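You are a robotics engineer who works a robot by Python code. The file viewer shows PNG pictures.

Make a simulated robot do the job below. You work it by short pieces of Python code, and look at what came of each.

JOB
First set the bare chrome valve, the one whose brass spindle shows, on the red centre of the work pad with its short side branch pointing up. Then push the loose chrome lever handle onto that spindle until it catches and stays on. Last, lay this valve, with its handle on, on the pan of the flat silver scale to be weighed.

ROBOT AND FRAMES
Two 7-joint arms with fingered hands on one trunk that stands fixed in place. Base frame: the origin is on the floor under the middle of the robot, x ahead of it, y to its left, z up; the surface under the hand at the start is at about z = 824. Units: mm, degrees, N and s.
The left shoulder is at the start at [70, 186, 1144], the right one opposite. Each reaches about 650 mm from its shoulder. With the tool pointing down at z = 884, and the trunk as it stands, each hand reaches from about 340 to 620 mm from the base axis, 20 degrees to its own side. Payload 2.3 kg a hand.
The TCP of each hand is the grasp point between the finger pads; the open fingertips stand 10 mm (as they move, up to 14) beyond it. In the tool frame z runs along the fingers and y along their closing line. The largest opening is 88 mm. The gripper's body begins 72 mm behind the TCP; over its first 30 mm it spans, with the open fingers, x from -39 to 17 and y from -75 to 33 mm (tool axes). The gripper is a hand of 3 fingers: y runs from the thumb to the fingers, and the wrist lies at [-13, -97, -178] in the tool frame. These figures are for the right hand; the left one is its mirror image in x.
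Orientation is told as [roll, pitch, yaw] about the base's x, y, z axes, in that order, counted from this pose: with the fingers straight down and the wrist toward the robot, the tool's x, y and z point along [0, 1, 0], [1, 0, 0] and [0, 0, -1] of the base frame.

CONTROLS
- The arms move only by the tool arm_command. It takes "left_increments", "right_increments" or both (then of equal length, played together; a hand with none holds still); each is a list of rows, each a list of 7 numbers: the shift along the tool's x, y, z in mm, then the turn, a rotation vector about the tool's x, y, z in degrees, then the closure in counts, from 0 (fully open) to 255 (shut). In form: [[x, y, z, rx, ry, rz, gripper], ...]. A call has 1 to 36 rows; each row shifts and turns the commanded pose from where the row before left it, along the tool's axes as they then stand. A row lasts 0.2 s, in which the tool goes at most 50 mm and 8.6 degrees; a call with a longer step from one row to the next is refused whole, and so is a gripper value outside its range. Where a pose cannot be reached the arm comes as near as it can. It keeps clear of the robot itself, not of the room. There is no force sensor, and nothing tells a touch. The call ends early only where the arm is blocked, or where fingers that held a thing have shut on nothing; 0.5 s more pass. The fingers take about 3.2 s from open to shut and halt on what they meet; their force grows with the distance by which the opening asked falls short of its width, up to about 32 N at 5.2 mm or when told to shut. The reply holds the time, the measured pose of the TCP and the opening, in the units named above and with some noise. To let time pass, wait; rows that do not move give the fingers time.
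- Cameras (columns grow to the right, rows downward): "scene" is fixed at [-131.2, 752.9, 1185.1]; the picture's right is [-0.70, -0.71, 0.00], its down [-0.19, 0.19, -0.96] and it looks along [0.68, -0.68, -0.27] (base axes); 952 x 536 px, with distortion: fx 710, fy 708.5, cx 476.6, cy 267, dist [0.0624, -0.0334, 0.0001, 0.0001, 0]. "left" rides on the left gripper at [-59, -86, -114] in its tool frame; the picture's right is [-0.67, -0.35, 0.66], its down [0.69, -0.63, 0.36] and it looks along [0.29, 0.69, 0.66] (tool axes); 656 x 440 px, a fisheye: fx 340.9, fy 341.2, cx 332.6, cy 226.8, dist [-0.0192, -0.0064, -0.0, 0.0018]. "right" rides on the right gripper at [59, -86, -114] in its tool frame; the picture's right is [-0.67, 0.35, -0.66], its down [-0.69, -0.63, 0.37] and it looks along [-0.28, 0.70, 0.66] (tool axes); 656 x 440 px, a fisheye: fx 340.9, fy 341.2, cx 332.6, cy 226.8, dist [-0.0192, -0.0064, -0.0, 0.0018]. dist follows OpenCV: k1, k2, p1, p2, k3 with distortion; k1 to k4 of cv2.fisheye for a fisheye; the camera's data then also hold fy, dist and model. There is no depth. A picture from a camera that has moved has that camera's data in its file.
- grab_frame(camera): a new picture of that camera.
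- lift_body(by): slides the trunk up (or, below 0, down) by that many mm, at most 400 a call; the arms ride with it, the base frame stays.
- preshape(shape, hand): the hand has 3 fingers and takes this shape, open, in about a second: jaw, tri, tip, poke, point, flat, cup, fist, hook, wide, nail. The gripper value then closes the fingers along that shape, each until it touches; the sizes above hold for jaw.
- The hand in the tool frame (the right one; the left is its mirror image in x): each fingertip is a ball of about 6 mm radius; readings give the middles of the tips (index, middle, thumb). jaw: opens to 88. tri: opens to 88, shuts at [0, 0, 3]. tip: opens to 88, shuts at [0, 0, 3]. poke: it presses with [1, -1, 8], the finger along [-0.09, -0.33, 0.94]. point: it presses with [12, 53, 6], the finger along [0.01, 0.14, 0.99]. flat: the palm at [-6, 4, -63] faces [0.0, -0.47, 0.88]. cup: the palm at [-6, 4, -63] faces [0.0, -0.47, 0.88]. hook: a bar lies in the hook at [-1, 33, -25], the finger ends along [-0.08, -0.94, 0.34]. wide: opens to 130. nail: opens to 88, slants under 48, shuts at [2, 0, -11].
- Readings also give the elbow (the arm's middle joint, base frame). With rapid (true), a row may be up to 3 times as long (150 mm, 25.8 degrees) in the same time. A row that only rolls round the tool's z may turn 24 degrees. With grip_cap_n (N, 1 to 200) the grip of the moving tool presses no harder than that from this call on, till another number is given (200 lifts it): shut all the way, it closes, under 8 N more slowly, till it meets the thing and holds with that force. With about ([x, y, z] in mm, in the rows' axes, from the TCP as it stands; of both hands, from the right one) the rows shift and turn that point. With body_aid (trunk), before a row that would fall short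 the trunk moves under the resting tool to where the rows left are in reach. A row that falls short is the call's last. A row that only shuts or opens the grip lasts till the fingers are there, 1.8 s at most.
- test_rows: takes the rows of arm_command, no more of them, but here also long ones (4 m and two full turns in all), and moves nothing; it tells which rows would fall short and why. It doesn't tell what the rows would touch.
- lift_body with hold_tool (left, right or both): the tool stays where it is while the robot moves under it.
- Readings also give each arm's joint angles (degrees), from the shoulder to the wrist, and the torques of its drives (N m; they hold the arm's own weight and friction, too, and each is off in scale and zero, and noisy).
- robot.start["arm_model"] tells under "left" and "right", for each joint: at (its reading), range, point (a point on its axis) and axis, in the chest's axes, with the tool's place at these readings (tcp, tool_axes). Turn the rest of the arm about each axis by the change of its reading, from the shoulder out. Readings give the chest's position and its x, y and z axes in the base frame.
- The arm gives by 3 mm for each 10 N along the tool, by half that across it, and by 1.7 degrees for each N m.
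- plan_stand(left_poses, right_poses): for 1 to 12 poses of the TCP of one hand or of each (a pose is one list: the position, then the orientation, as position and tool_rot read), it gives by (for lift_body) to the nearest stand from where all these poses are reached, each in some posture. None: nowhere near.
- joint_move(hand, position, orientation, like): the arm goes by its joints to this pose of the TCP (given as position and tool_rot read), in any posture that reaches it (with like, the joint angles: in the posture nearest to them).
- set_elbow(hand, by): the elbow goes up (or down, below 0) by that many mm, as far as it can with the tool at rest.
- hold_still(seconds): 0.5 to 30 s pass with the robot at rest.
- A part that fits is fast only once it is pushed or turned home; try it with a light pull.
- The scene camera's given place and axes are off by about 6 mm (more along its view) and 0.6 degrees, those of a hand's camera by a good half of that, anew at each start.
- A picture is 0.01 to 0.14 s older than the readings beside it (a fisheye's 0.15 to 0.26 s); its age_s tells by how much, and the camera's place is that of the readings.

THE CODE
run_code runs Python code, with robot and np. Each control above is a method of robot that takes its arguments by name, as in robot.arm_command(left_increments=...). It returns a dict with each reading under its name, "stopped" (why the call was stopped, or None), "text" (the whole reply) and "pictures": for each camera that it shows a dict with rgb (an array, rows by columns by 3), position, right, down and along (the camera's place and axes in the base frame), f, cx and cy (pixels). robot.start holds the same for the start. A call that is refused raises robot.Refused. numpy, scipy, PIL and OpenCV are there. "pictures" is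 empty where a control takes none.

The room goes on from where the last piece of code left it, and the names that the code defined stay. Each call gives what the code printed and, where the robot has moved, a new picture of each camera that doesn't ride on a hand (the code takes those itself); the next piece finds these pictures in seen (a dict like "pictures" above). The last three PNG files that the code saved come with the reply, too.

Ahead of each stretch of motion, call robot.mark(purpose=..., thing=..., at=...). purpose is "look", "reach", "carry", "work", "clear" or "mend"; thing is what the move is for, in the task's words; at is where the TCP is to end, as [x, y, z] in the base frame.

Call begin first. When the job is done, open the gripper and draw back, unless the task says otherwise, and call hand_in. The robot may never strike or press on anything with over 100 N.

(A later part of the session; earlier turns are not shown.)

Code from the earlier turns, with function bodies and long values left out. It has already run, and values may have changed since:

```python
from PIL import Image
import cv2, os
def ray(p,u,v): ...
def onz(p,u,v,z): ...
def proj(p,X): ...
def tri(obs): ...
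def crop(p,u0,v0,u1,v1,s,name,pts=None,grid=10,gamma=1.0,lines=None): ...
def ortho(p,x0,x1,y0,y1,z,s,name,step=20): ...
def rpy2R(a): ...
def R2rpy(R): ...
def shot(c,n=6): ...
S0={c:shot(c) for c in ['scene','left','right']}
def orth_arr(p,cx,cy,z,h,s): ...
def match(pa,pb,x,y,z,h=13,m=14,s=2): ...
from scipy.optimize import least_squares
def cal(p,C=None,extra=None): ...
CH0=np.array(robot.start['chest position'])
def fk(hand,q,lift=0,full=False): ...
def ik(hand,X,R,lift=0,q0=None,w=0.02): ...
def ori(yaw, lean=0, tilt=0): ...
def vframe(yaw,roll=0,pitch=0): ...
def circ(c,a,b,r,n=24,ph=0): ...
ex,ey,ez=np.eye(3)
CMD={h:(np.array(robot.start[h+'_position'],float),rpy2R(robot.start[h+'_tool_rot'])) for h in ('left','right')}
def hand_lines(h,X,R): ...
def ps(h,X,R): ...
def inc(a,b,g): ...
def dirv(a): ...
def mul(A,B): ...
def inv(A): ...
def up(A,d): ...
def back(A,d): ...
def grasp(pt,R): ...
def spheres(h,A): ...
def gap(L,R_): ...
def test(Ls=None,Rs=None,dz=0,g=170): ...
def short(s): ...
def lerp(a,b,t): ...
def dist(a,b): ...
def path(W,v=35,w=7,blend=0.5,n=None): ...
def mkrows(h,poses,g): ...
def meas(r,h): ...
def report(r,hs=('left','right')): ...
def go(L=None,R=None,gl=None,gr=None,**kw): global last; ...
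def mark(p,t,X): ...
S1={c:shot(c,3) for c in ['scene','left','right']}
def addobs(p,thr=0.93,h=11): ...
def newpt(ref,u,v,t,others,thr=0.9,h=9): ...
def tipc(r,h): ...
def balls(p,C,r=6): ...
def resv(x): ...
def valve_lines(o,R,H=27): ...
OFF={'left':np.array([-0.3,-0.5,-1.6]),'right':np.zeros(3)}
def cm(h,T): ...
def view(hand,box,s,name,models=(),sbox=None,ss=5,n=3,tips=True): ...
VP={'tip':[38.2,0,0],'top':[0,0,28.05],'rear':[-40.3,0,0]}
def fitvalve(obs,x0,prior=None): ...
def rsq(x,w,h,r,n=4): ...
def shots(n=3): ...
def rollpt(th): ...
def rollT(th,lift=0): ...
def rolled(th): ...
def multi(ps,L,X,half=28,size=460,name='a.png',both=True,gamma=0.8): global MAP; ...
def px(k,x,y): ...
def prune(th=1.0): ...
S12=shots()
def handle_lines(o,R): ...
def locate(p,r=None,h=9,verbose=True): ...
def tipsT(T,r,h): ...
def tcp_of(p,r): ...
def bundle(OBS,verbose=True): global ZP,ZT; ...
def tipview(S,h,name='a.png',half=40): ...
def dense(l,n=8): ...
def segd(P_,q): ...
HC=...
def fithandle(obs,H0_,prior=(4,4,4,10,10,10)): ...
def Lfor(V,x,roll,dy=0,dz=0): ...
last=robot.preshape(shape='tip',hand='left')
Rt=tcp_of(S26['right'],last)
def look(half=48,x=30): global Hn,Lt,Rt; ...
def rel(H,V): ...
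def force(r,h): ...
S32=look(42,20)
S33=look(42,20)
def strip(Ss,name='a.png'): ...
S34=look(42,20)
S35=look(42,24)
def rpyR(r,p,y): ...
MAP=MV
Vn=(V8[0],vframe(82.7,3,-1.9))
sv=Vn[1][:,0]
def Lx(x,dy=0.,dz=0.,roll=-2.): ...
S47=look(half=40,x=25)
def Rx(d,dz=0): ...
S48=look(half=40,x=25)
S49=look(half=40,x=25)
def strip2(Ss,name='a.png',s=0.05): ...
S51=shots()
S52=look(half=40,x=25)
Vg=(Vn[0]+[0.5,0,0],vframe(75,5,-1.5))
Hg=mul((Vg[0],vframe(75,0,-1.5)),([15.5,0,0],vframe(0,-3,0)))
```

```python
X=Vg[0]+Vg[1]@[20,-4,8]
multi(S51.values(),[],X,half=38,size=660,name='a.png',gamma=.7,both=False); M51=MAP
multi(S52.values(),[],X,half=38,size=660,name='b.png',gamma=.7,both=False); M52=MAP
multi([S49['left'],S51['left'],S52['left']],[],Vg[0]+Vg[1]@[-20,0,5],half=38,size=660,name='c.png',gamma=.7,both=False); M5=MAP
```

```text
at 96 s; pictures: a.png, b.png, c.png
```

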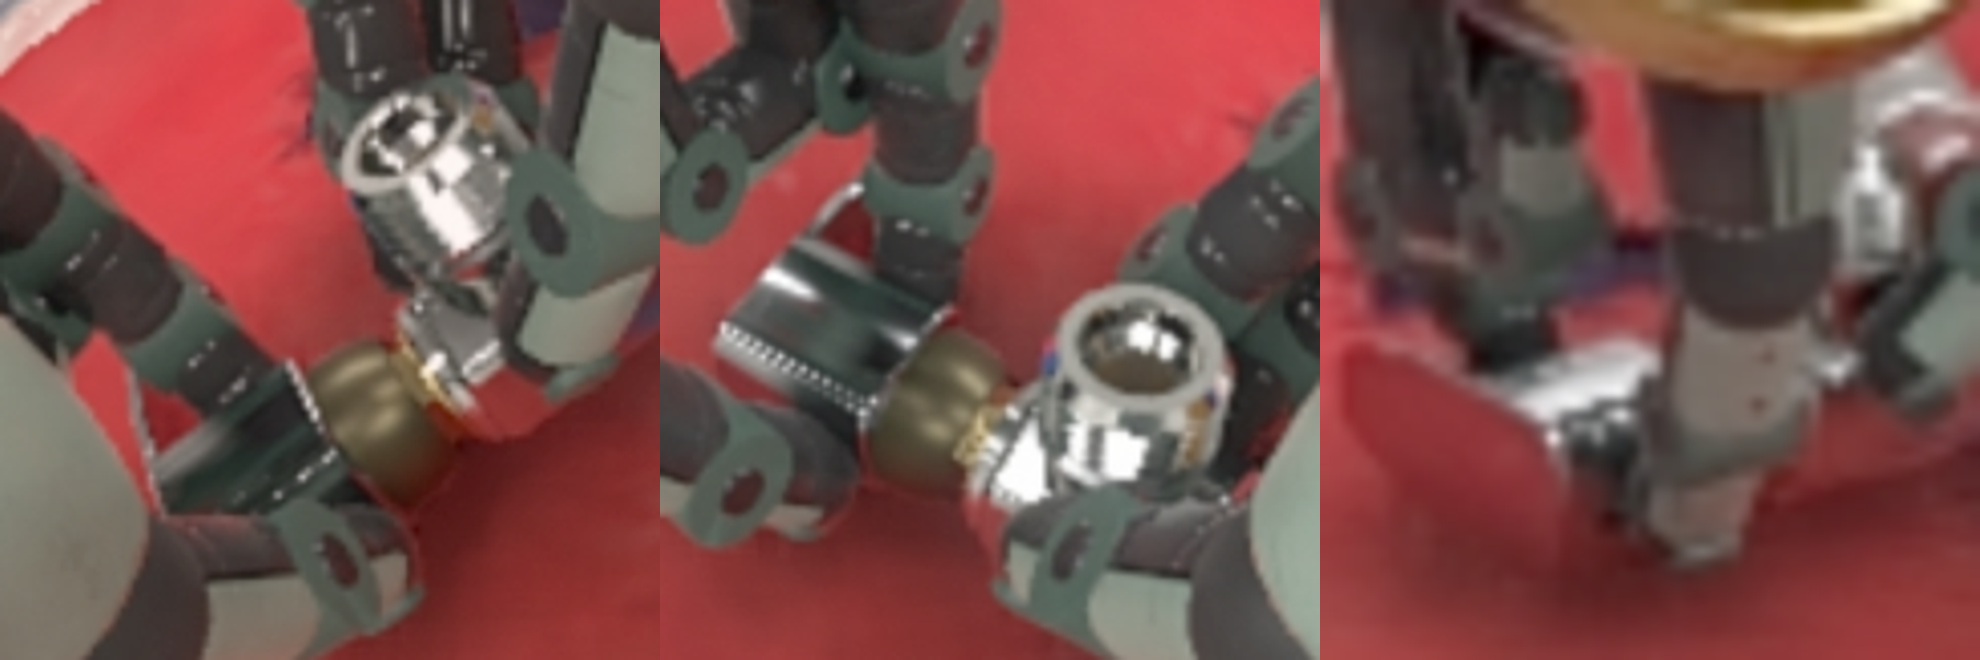

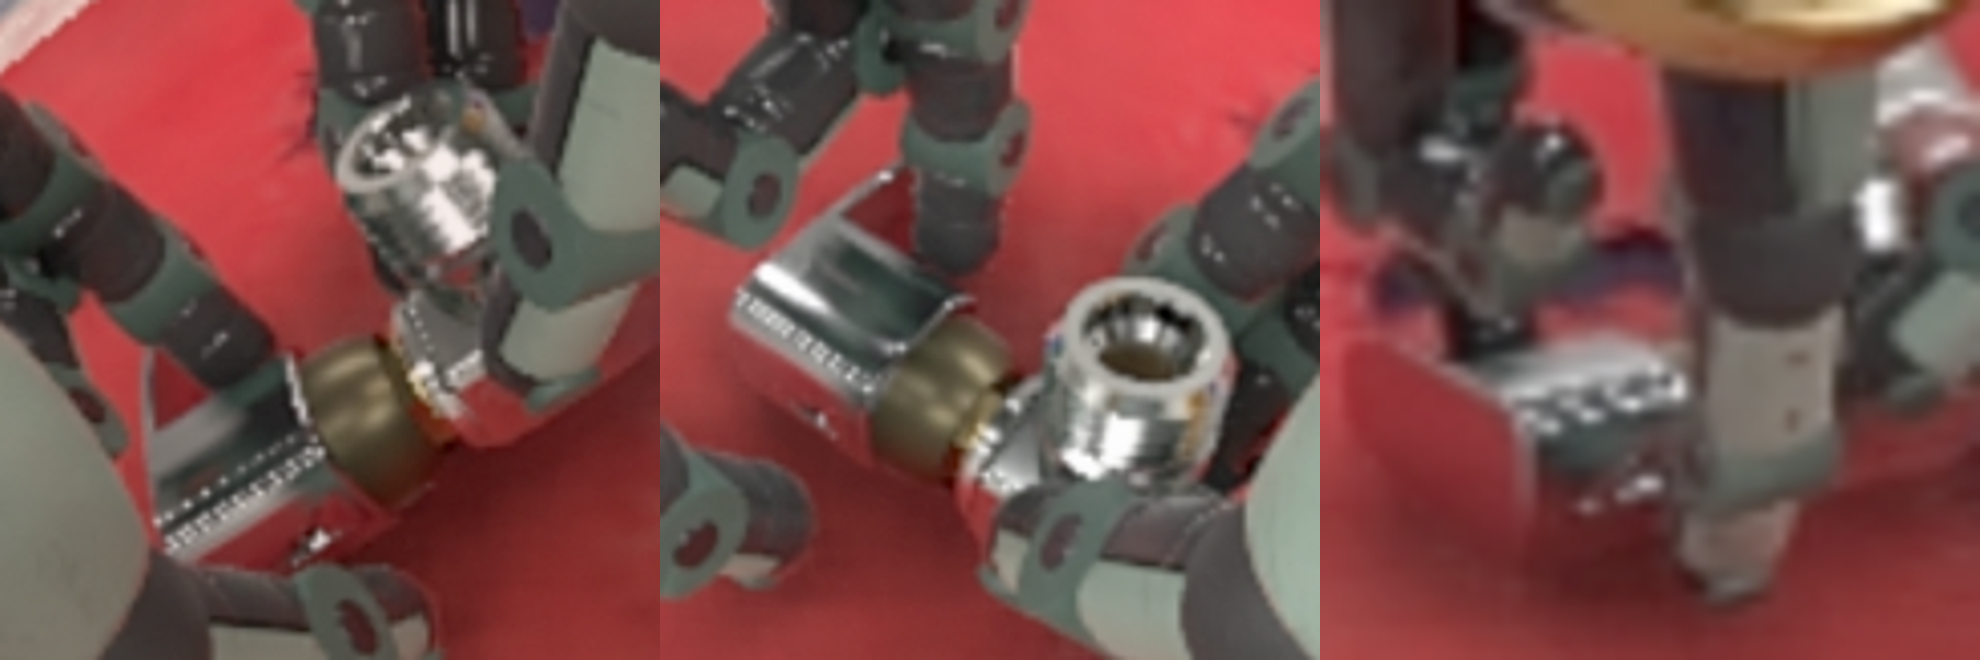

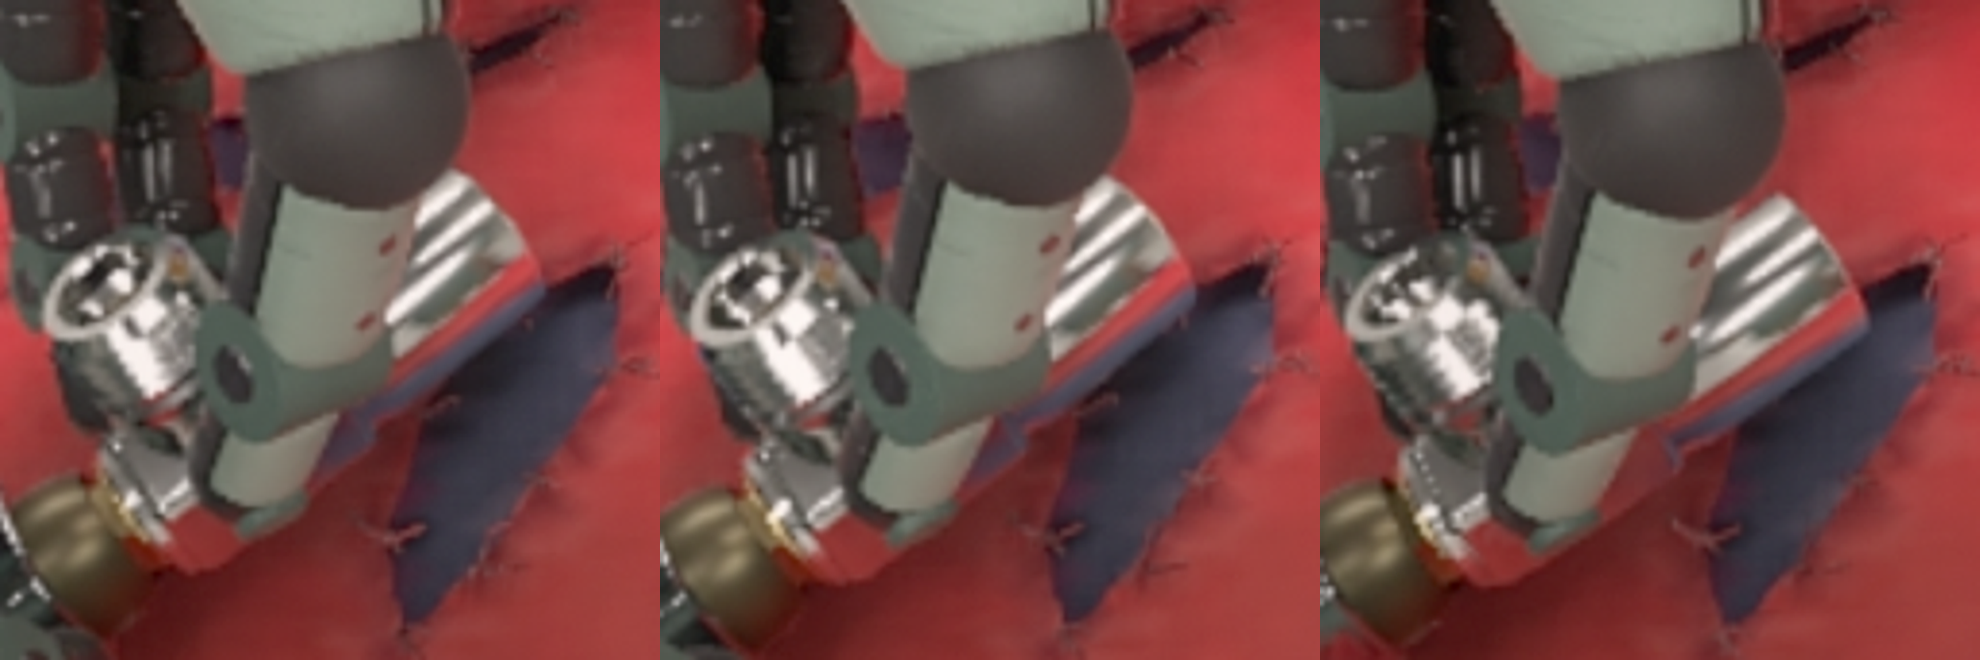

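```python
VC={'ring':circ([0,0,28],ex,ey,7.9),'rrim':circ([-40.3,0,0],ey,ez,9.3)}
def asm(x):
    V=(x[:3],vframe(*x[3:6])); return V,mul(V,([x[6],0,0],vframe(0,x[7],0)))
def fitasm(obs,x0,prior=(4,4,1.5,8,15,4,2,15)):
    x0=np.array(x0,float)
    def res(x):
        V,H=asm(x); r=[]
        for p,k,u,v in obs:
            q=cal(p)
            if k in VP: r+=list(proj(q,V[0]+V[1]@np.array(VP[k]))[0]-[u,v])
            elif k in VC: r.append(segd(proj(q,VC[k]@V[1].T+V[0]),np.array([u,v])))
            else: r.append(segd(proj(q,HC[k]@H[1].T+H[0]),np.array([u,v])))
        return np.concatenate([r,(x-x0)/np.array(prior)])
    s=least_squares(res,x0,diff_step=None); print(s.x.round(1),'handle roll',round(s.x[4]+s.x[7],1),s.fun[:-8].round(1)); return s.x
MAP=M51
o51=[px('ring',*q) for q in [(1057,345),(1140,283),(1223,350),(1140,413),(1080,303),(1200,303),(1197,395),(1082,393),(342,175),(368,192),(420,178),(465,125),(365,120)]]
o51+=[px('front',*q) for q in [(288,362),(322,425),(950,308),(860,425),(905,362)]]+[px('back',*q) for q in [(130,365),(140,420),(162,510),(713,342),(800,238),(860,187),(1342,365),(1380,345),(1530,415),(1560,550)]]+[px('rim',*q) for q in [(385,343),(455,452),(950,450),(1003,378)]]
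MAP=M5; o51+=[px('rrim',*q) for q in [(1110,175),(1160,222),(1196,292)]]
MAP=M52
o52=[px('ring',*q) for q in [(1062,335),(1145,277),(1229,338),(1145,396),(1085,295),(1205,296),(1203,379),(1087,377),(336,177),(360,193),(362,122)]]
o52+=[px('front',*q) for q in [(288,355),(305,420),(398,520),(972,303),(872,400),(915,340),(868,470)]]+[px('back',*q) for q in [(148,355),(143,430),(152,525),(728,315),(822,218),(890,168),(735,375),(1345,355),(1390,340),(1515,410),(1535,520)]]+[px('rim',*q) for q in [(380,338),(448,455),(952,440),(1015,378),(955,475)]]
MAP=M5; o52+=[px('rrim',*q) for q in [(1780,195),(1832,250),(1867,325)]]
x51=fitasm(o51,[483.6,138,837,82,3,-2,15.5,-15]); x52=fitasm(o52,[483,138,837,76,10,-2,15.5,-13])
V,H=asm(x52); multi(S52.values(),valve_lines(*V,H=28)+handle_lines(*H),X,half=38,size=660,name='a.png',gamma=.7,both=False)
print((tipsT(Rt,last,'right')-V[0])@V[1], tipsT(Rt,last,'right'), Rt[0]-CMD['right'][0])
print('lowest handle pt',np.vstack(handle_lines(*H))[:,2].min())
```

```text
[482.6 136.7 837.4  82.2   4.   -0.3  17.1  -8.7] handle roll -4.7 [0.3 0.7 0.3 0.3 0.1 1.4 0.5 0.7 0.3 0.1 0.7 0.4 0.1 0.6 2.6 0.5 0.8 2.4 0.7 0.2 1.1 2.4 0.2 1.1 0.3 0.5 1.  0.1 0.1 1.8 1.5 1.1 0.4 0.4 0.1]
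[482.4 137.7 837.1  78.3   8.5  -1.2  16.3  -8.2] handle roll 0.3 [0.8 0.4 1.2 0.3 0.6 1.7 1.2 1.  0.1 1.1 0.1 0.2 1.2 0.2 2.6 2.4 1.4 0.1 0.2 0.8 2.8 1.3 0.4 0.3 2.1 0.3 0.3 1.6 0.7 0.3 1.9 1.2 0.1 2.  0.1 0.7 1.2]
[[  6.20642308 -10.16504295   6.93822768]
 [ -5.59022881 -15.12633085  -1.17316102]
 [ -0.50298834  11.67202301   4.55991973]] [[494.47785101 141.41273541 842.62256309]
 [495.75728865 129.29079548 833.62302912]
 [471.62232108 139.26675242 843.36385166]] [-1.28637735 -0.81399513  0.61526046]
lowest handle pt 827.3618719840703
at 96 s; pictures: a.png
```

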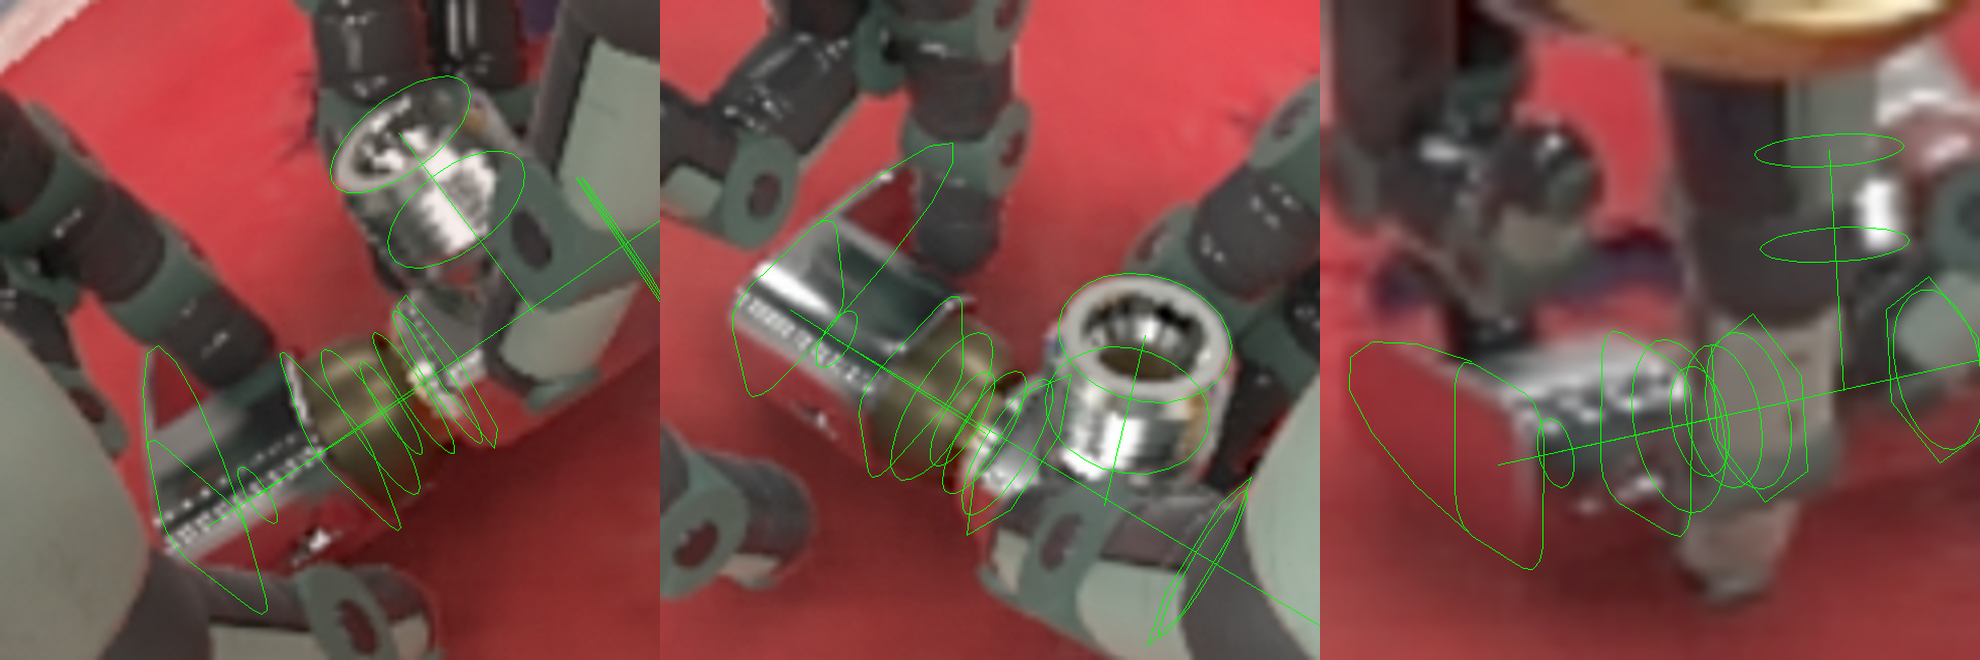

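```python
crop(S52['scene'],550,230,790,330,7,'a.png',gamma=.8)
pics=[]
for k,v in list(globals().items()):
    if isinstance(v,dict):
        if 'rgb' in v and 'cam' in v: pics.append((k,v))
        else:
            for c in ('left','right'):
                if isinstance(v.get(c),dict) and 'rgb' in v[c] and 'cam' in v[c]: pics.append((k+'.'+c,v[c]))
for k,p in pics:
    if p['cam']=='scene': continue
    X=np.array([490,-255,835.]); d=X-p['position']; 
    if d@p['along']/np.linalg.norm(d)>.4: print(k,p['position'].round(),proj(p,X)[0].round())
print([ (j['range']) for j in robot.start['arm_model']['right']['joints']] if 'joints' in robot.start['arm_model']['right'] else robot.start['arm_model']['right'])
```

```text
S0.right [ 345.   33. 1191.] [341. 402.]
r0 [ 346.   34. 1191.] [340. 402.]
S1.right [ 345.   34. 1121.] [379. 401.]
S7.left [422. 259. 961.] [299.  71.]
S7.right [ 346.   35. 1121.] [380. 401.]
S8.left [425. 257. 945.] [290.  65.]
S8.right [ 345.   35. 1121.] [380. 401.]
S9.left [425. 258. 945.] [291.  64.]
S9.right [ 346.   35. 1121.] [380. 401.]
S10.left [419. 258. 940.] [287.  67.]
S10.right [ 344.   35. 1120.] [380. 400.]
S11.left [435. 265. 937.] [289.  56.]
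S11.right [ 345.   34. 1121.] [379. 400.]
S12.left [396. 207. 976.] [246.  99.]
S12.right [ 345.   34. 1121.] [379. 400.]
S13.left [400. 203. 952.] [233.  91.]
S13.right [ 345.   34. 1121.] [379. 400.]
S.left [400. 203. 952.] [233.  91.]
S.right [ 345.   34. 1121.] [379. 400.]
S14.left [400. 203. 952.] [233.  89.]
S14.right [ 345.   34. 1121.] [379. 400.]
{'at': [143.97, 9.75, 52.73, 100.04, 103.25, 54.32, -99.56], 'range': [[-66.0, 170.0], [-23.0, 147.0], [-147.0, 147.0], [2.0, 144.0], [-164.0, 164.0], [-115.0, 115.0], [-172.0, 172.0]], 'point': [[65.3, -133.2, -0.1], [65.3, -186.9, -0.2], [104.8, -198.6, 54.7], [210.3, -207.7, 177.1], [256.8, -154.2, 168.6], [322.9, -39.0, 114.0], [356.4, -38.9, 70.3]], 'axis': [[0.0, -1.0, -0.0008], [0.8112, 0.0005, -0.5848], [0.5764, -0.1699, 0.7993], [-0.5856, 0.5963, 0.549], [0.4608, 0.8021, -0.3798], [-0.7834, 0.1665, -0.5989], [0.6076, 0.002, -0.7942]], 'slides': [False, False, False, False, False, False, False], 'tcp': [421.1, -25.9, -63.1], 'tool_axes': [[-0.0009, 1.0, 0.0018], [1.0, 0.0009, 0.0073], [0.0073, 0.0018, -1.0]]}
at 96 s; pictures: a.png
```

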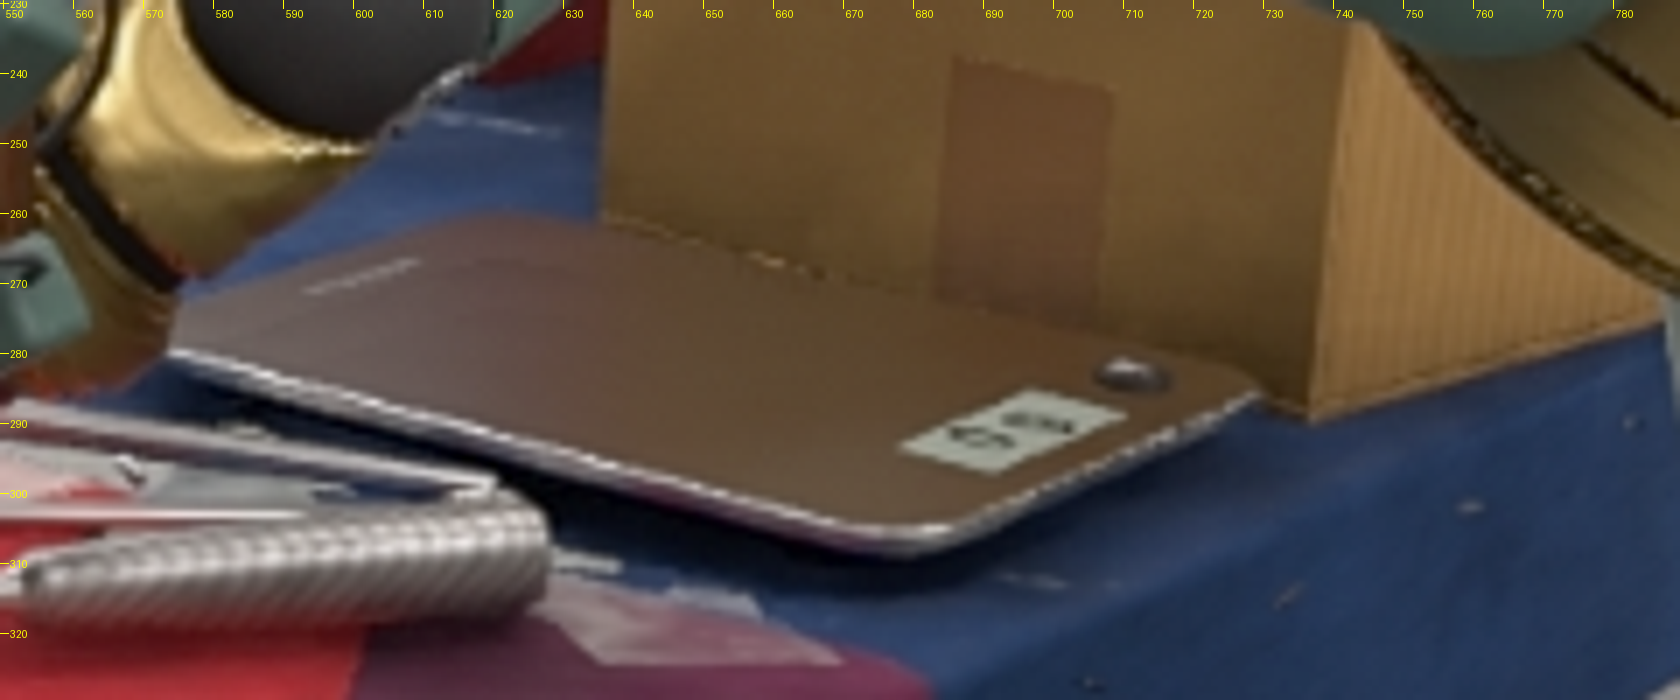

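```python
crop(S1['right'],290,340,470,440,9,'a.png',gamma=.8)
a=ortho(cal(S1['right']),340,660,-420,-120,840,2.5,'b.png'); b=ortho(cal(S52['scene']),340,660,-420,-120,840,2.5,'b.png')
Image.fromarray(np.hstack([np.array(a),np.array(b)])).save('b.png')
Image.fromarray(S1['right']['rgb']).resize((1312,880)).save('c.png')
```

```text
at 96 s; pictures: a.png, b.png, c.png
```

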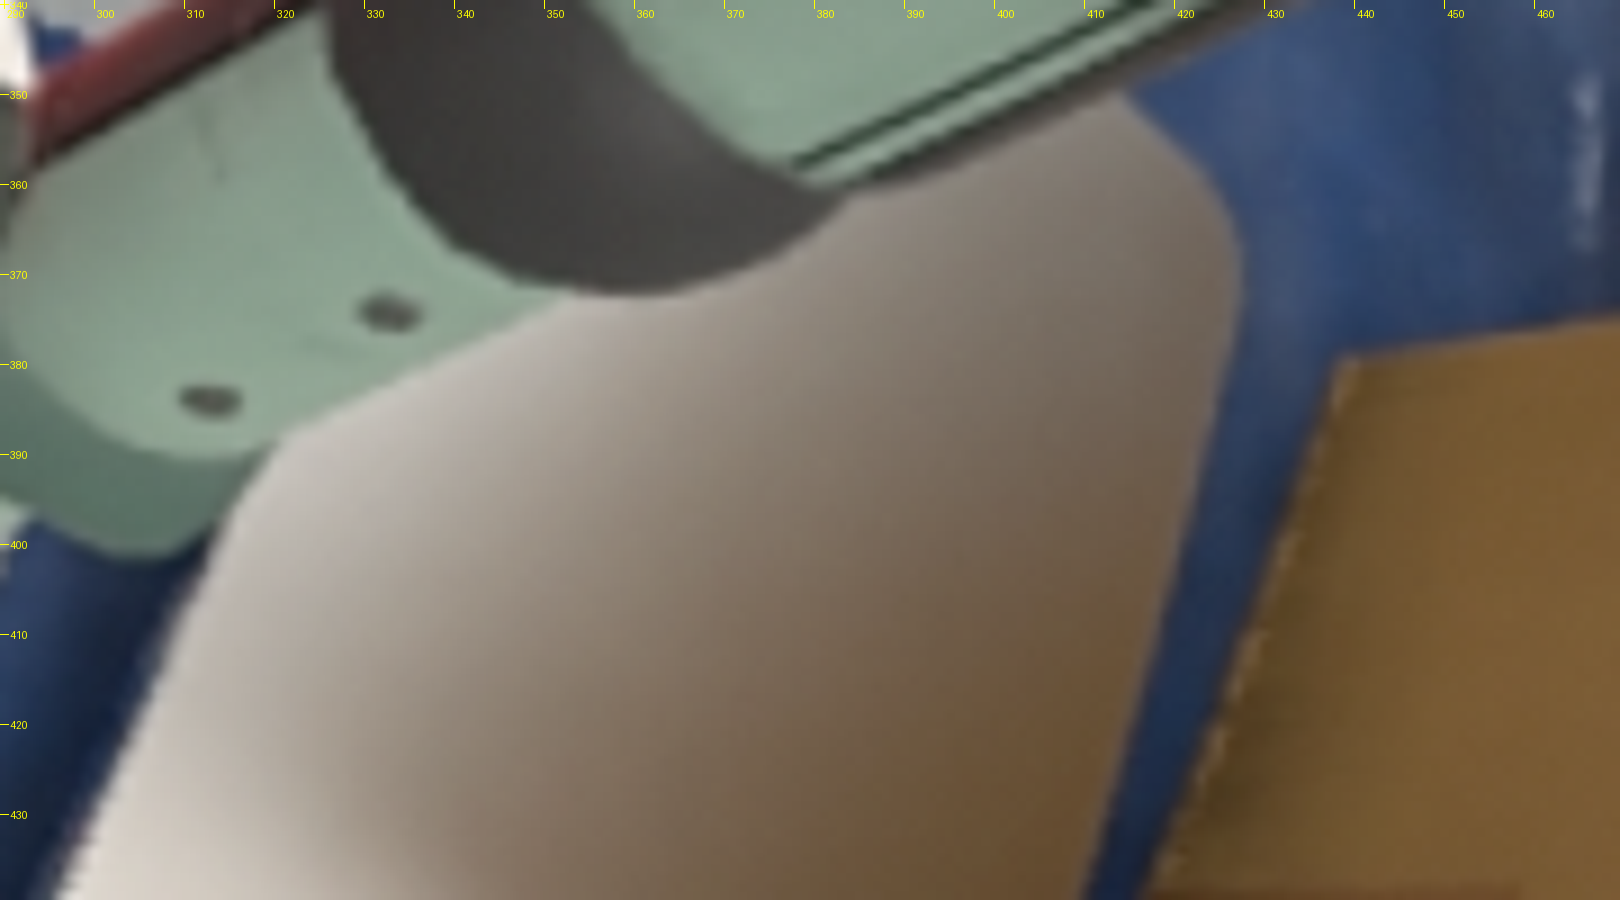

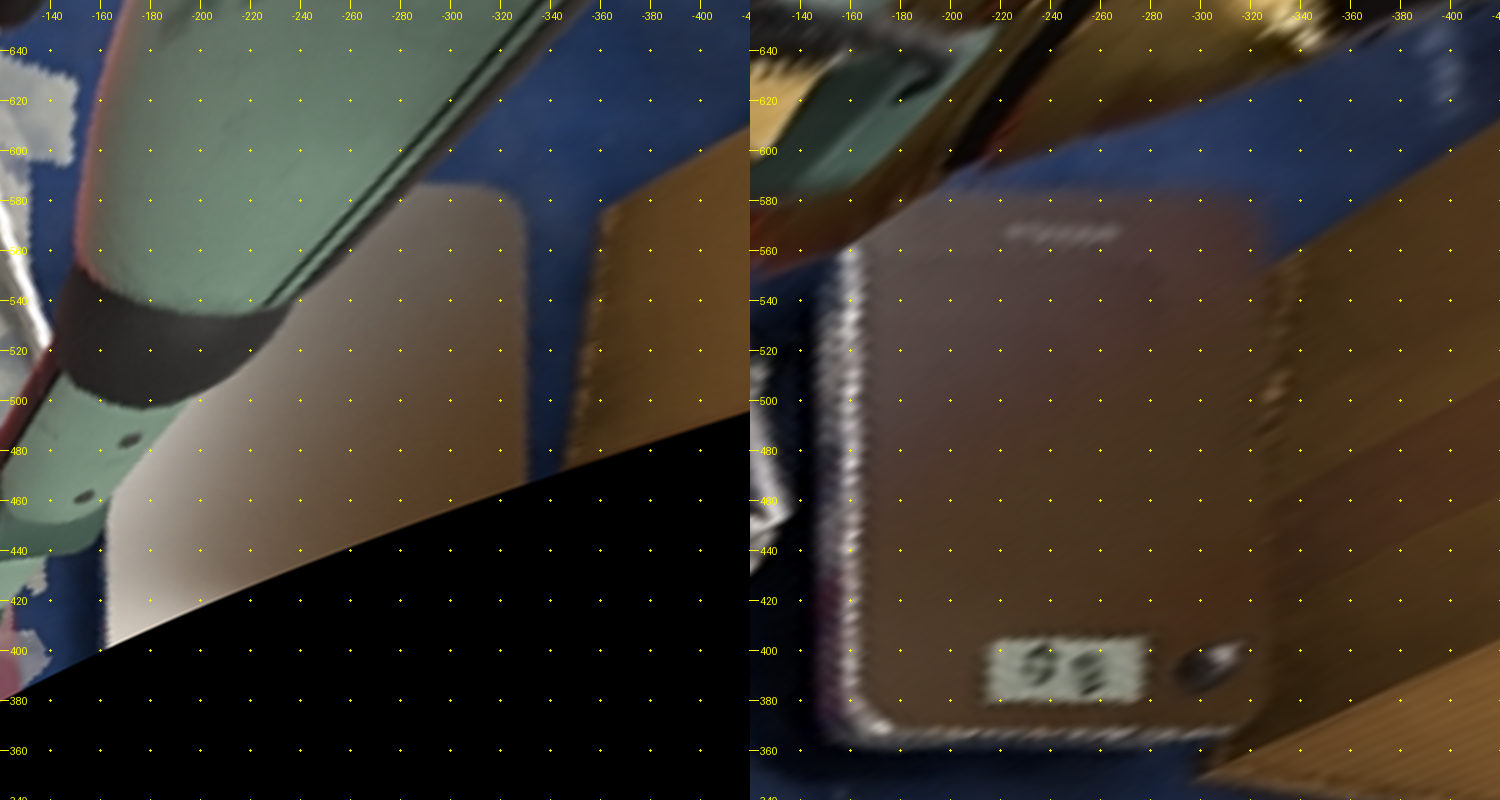

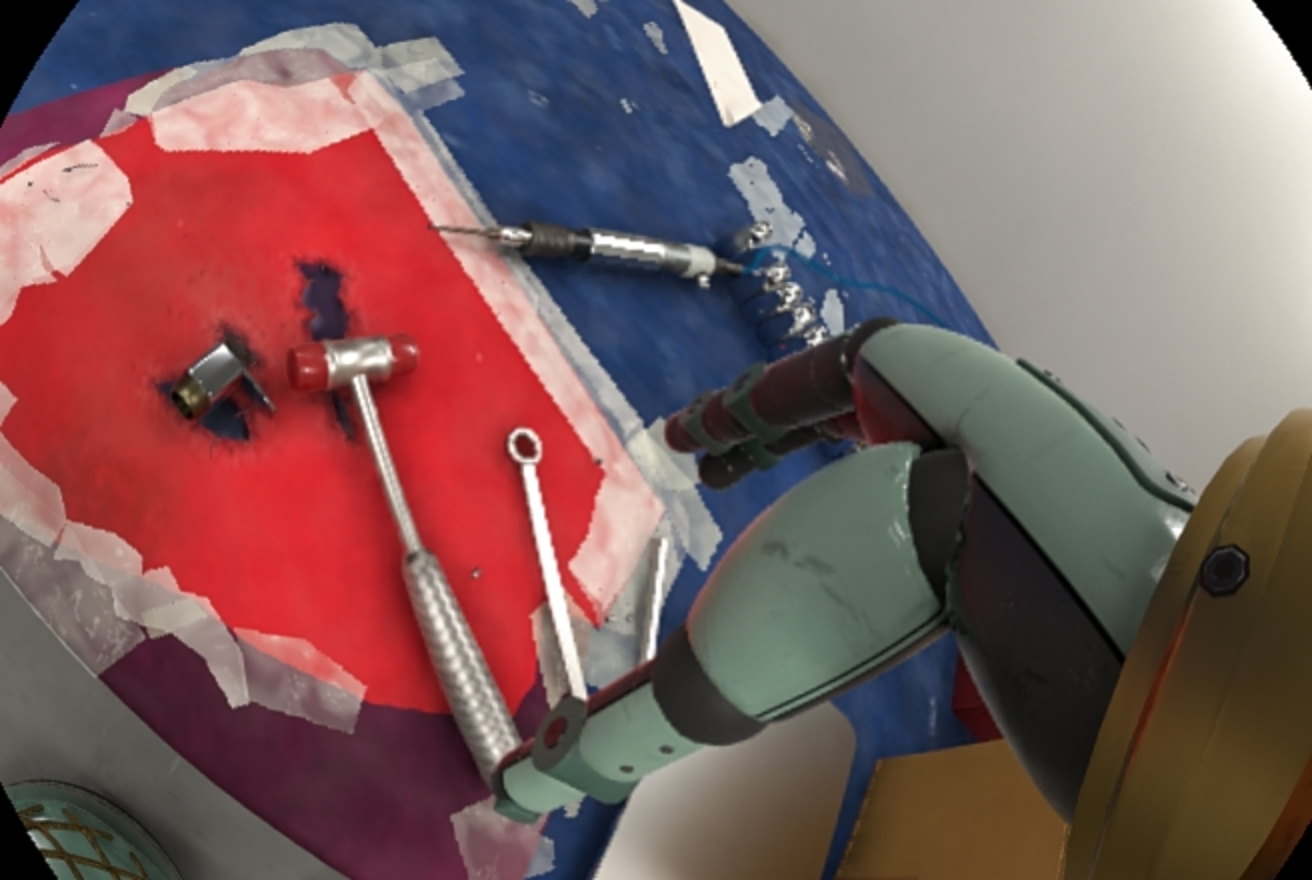

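```python
p=cal(S0['scene']); A_=onz(p,736.5,289.5,ZT); B_=onz(cal(S1['right']),438,379.5,ZT); print(A_,B_)
Ls=[np.array([A_+[0,0,h],B_+[0,0,h]]) for h in (0,100,200,250,300)]+[np.array([q,q+[0,0,300]]) for q in (A_,B_)]
a=crop(S0['scene'],560,60,860,320,3,'a.png',grid=20,lines=[proj(p,l) for l in Ls]); b=crop(S52['scene'],560,60,860,320,3,'a.png',grid=20,lines=[proj(p,l) for l in Ls])
Image.fromarray(np.hstack([np.array(a),np.array(b)])).save('a.png')
q0=last['right_joint angles']; lift=last['chest position'][2]-CH0[2]; print(lift,last['right_elbow'],fk('right',q0,lift)[0])
for r,pi,y in [(37,3,-1),(20,8,-10),(10,8,-10),(0,8,-12),(10,15,-10)]:
    q,e=ik('right',np.array([483,138,839.]),rpyR(r,pi,y),lift,q0); P=fk('right',q,lift,True)[2]; print((r,pi,y),q.round(),round(e,1),P[3].round(),P[5].round())
    for dy in (0,20):
        q2,e=ik('right',np.array([485,-243,852.]),rpyR(r,pi,y+dy),lift,q); P=fk('right',q2,lift,True)[2]; print('    place',dy,q2.round(),round(e,1),P[3].round(),P[5].round(),P[6].round())
```

```text
[ 374.30937093 -354.6532977   822.34178704] [ 589.41586633 -384.5735685   822.34178704]
-71.29999999999995 [298.5, -152.2, 1076.5] [479.53746141 135.04137338 845.05060613]
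(37, 3, -1) [ 85.  -2.  71.  66.  52.  34. -70.] 0.0 [ 297. -156. 1045.] [391.  22. 978.]
    place 0 [  60.   62.  115.   76.  107.   44. -168.] 0.0 [ 183. -378. 1017.] [ 393. -359.  991.] [ 425. -333.  955.]
    place 20 [  50.   53.  140.   76.   90.   64. -169.] 42.2 [ 195. -361.  990.] [ 406. -342. 1012.] [ 432. -315.  972.]
(20, 8, -10) [ 83. -17.  84.  44.  61.  59. -91.] 0.0 [ 280.  -95. 1042.] [ 398.   79. 1014.]
    place 0 [  91.   60.   77.   86.   86.   44. -133.] 0.0 [ 204. -372. 1069.] [ 400. -302. 1027.] [ 429. -292.  981.]
    place 20 [  68.   54.  114.   73.   90.   61. -169.] 3.3 [ 213. -360. 1025.] [ 423. -324. 1028.] [ 447. -305.  982.]
(10, 8, -10) [ 81. -20.  90.  42.  55.  66. -97.] 14.4 [ 275.  -86. 1039.] [ 394.   89. 1020.]
    place 0 [  90.   56.   81.   88.   75.   54. -128.] 0.0 [ 217. -363. 1069.] [ 407. -273. 1037.] [ 434. -270.  989.]
    place 20 [  84.   55.   91.   78.   89.   55. -163.] 0.0 [ 219. -360. 1056.] [ 422. -298. 1037.] [ 447. -286.  989.]
(0, 8, -12) [ 81. -20.  90.  44.  52.  72. -98.] 34.2 [ 275.  -86. 1041.] [ 386.   95. 1024.]
    place 0 [  93.   51.   78.   88.   68.   63. -123.] 0.0 [ 233. -348. 1076.] [ 413. -241. 1042.] [ 439. -246.  993.]
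    place 20 [  96.   52.   73.   85.   81.   52. -151.] 0.0 [ 227. -354. 1082.] [ 416. -265. 1042.] [ 443. -262.  993.]
(10, 15, -10) [  82.  -20.   90.   37.   64.   65. -103.] 20.8 [ 276.  -86. 1044.] [ 409.   79. 1026.]
    place 0 [  92.   51.   80.   78.   86.   59. -137.] 0.0 [ 232. -350. 1073.] [ 429. -277. 1044.] [ 451. -273.  994.]
    place 20 [  84.   49.   94.   68.   91.   64. -167.] 0.0 [ 238. -342. 1055.] [ 444. -294. 1044.] [ 464. -283.  994.]
at 96 s; pictures: a.png
```

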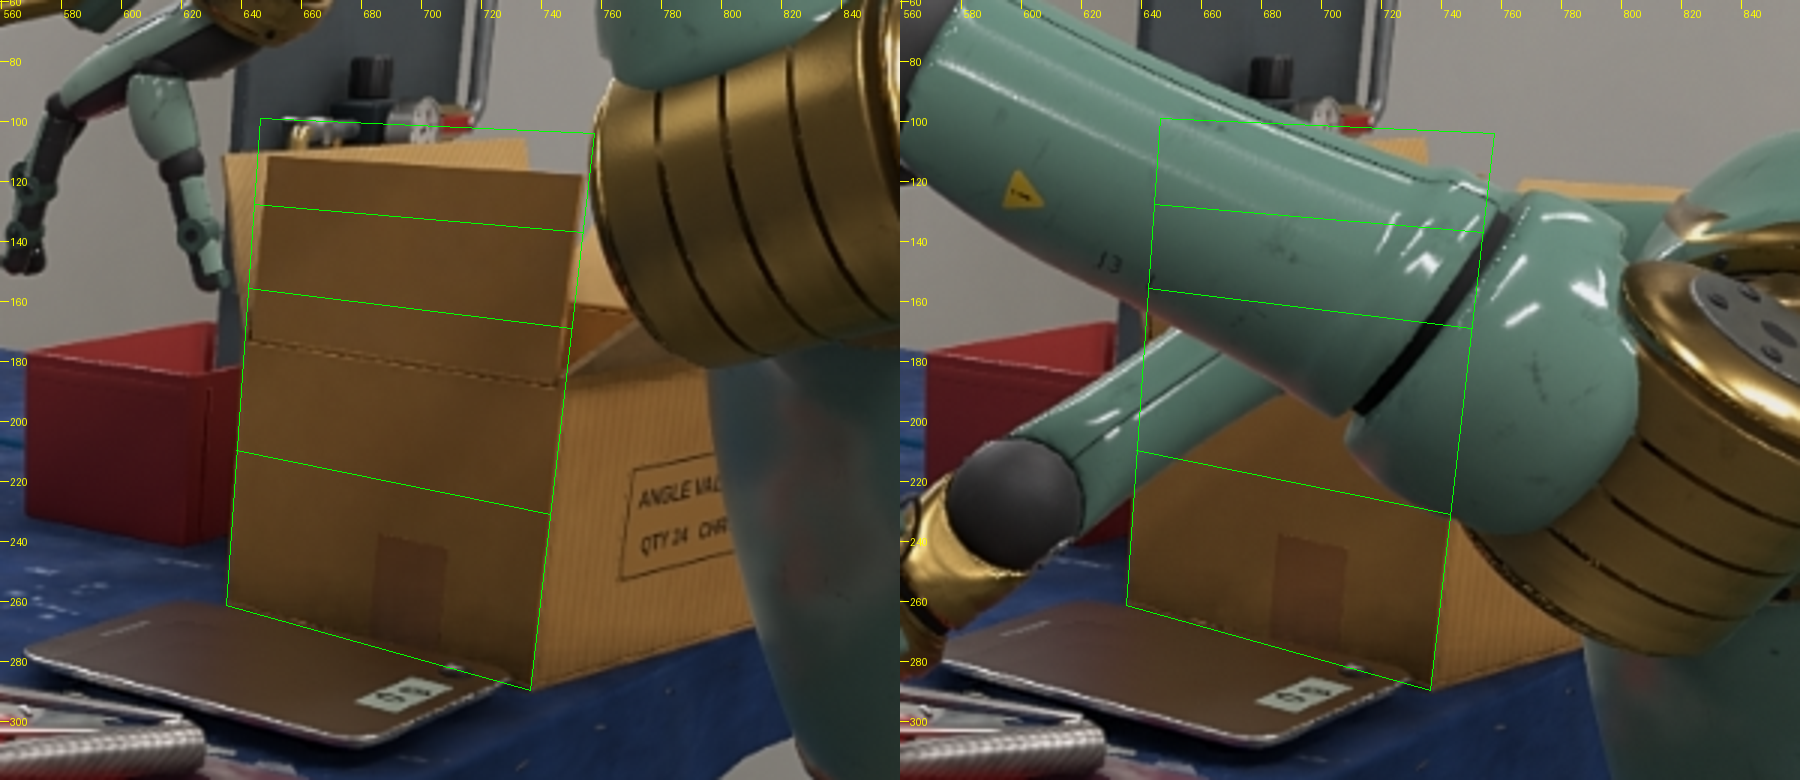

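```python
ub=(B_-A_)/np.linalg.norm(B_-A_); nb=np.array([ub[1],-ub[0],0])   # nb points to -y, into the box
F0=A_+[0,0,170]; F1=F0-ub*76+[0,0,76]
Ls=[np.array([A_,F0,F1,F1+nb*280,F0+nb*280,F0]),np.array([F0,F0+[0,0,108],B_+[0,0,278],B_,A_])]
ims=[np.array(crop(S0['scene'],700,90,880,260,5,'a.png',grid=20,gamma=.8)),np.array(crop(S0['scene'],700,90,880,260,5,'a.png',grid=20,gamma=.8,lines=[proj(cal(S0['scene']),l) for l in Ls]))]
Image.fromarray(np.hstack(ims)).save('a.png')
den=lambda l:np.vstack([np.linspace(a,b,12) for a,b in zip(l,l[1:])])
crop(S12['left'],120,0,420,180,5,'b.png',grid=20,gamma=.8,lines=[proj(cal(S12['left']),den(l)) for l in Ls])
print(test(Ls=[(np.array([470,260,930.]),CMD['left'][1]),None,None],Rs=[(np.array([483,138,839.]),rpyR(24,5,-10)),(np.array([480,100,900.]),rpyR(24,5,-12)),(np.array([495,-235,852.]),rpyR(24,5,-40))]))
```

```text
every row is in reach
at 96 s; pictures: scene, a.png, b.png
```

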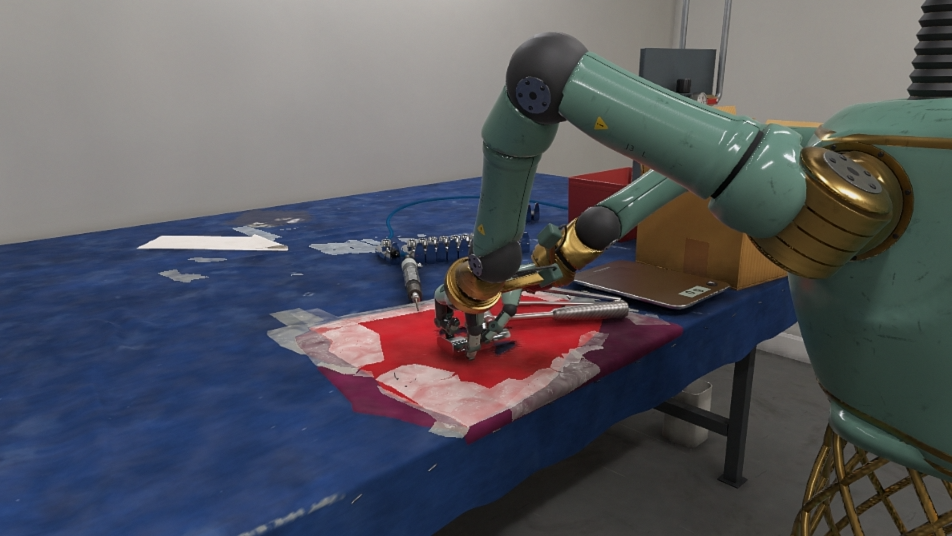

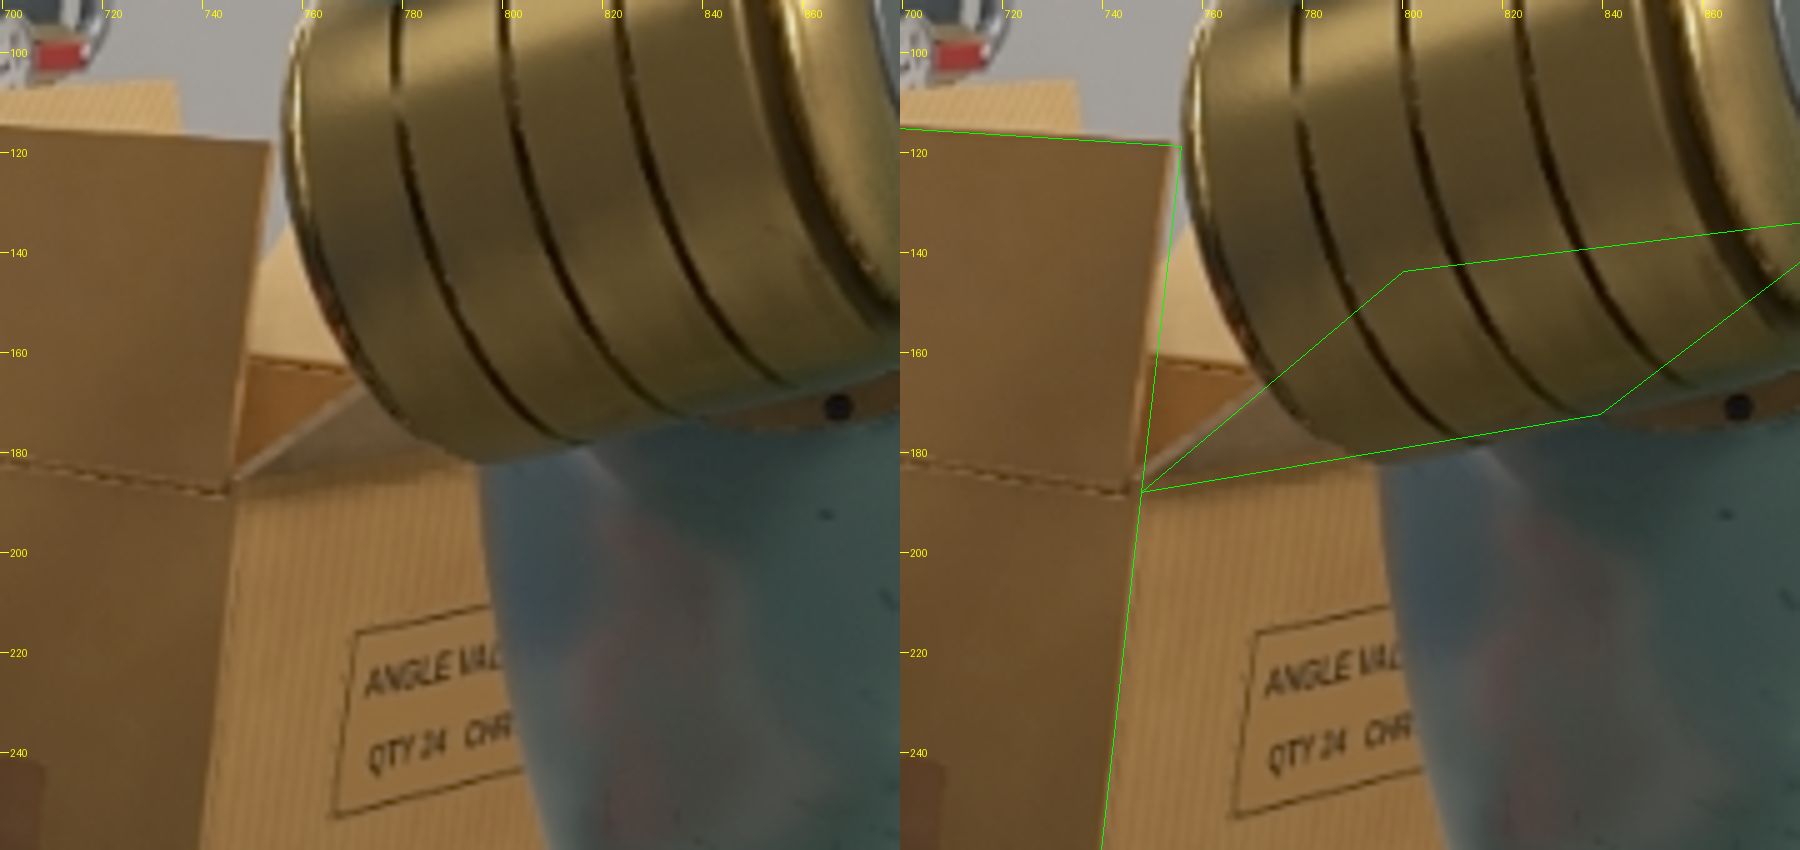

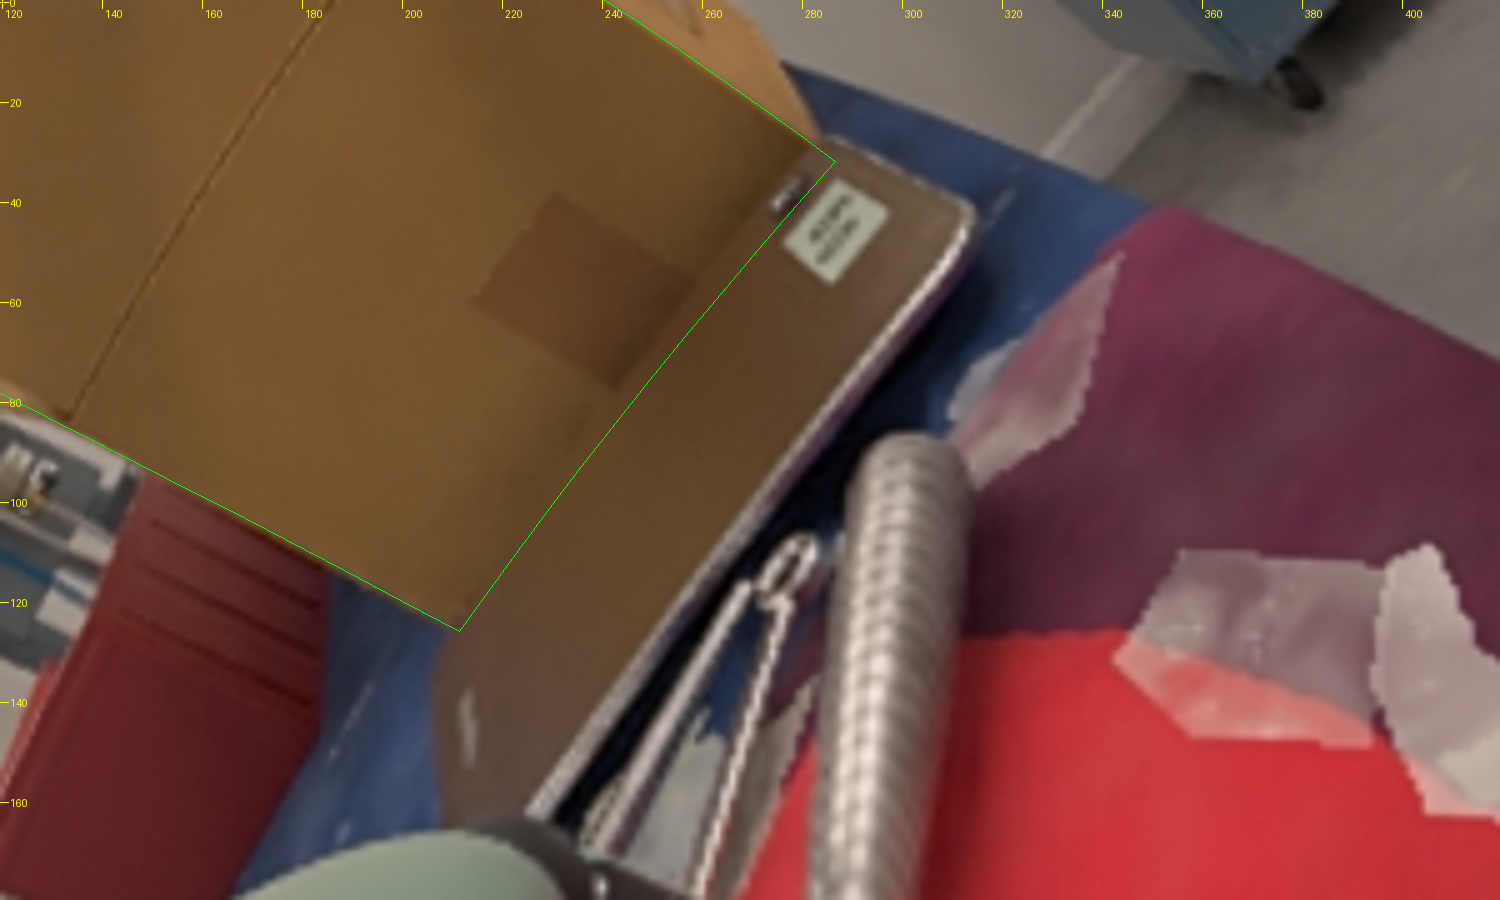

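```python
V,H=asm(x52); OFF['right']=np.array([-0.3,-0.3,0.2])
Rg=rpyR(23,3,-10.5); print(np.degrees(np.arctan2(Rg[1,1],Rg[0,1])))
c=V[0]+V[1][:,0]*1.0+[0.5,0,0.5]; G=cm('right',(c-Rg@[0,0,2.6],Rg)); print(G[0])
A=CMD['left']; LB=(np.array([470,265,935.]),rpyR(-10,-11,-15))
n=11
Lp=path([A,(A[0]+[0,3,42],A[1]),LB],n=n,blend=.45)
R_a=CMD['right']; Rp=[R_a]*4+path([R_a,G],n=n-4)
print([gap(a,b)[0] for a,b in zip(Lp,Rp)])
print([round(float((P[0]+P[1]@[-9,23,3])[2]),1) for P in Rp])
print([P[0].round() for P in Lp])
print(test(Ls=Lp,Rs=Rp))
```

```text
-10.5
[483.33411872 137.94431275 839.84877177]
[np.float64(17.4), np.float64(13.2), np.float64(15.1), np.float64(26.8), np.float64(38.6), np.float64(48.4), np.float64(57.3), np.float64(66.8), np.float64(76.8), np.float64(83.7), np.float64(87.3)]
[833.0, 833.0, 833.0, 833.0, 832.9, 832.8, 832.6, 832.5, 832.4, 832.4, 832.4]
[array([486., 170., 845.]), array([486., 171., 858.]), array([485., 175., 873.]), array([484., 186., 885.]), array([482., 198., 895.]), array([479., 211., 903.]), array([477., 224., 911.]), array([475., 238., 919.]), array([472., 251., 927.]), array([471., 260., 932.]), array([470., 265., 935.])]
every row is in reach
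at 96 s; pictures: scene
```

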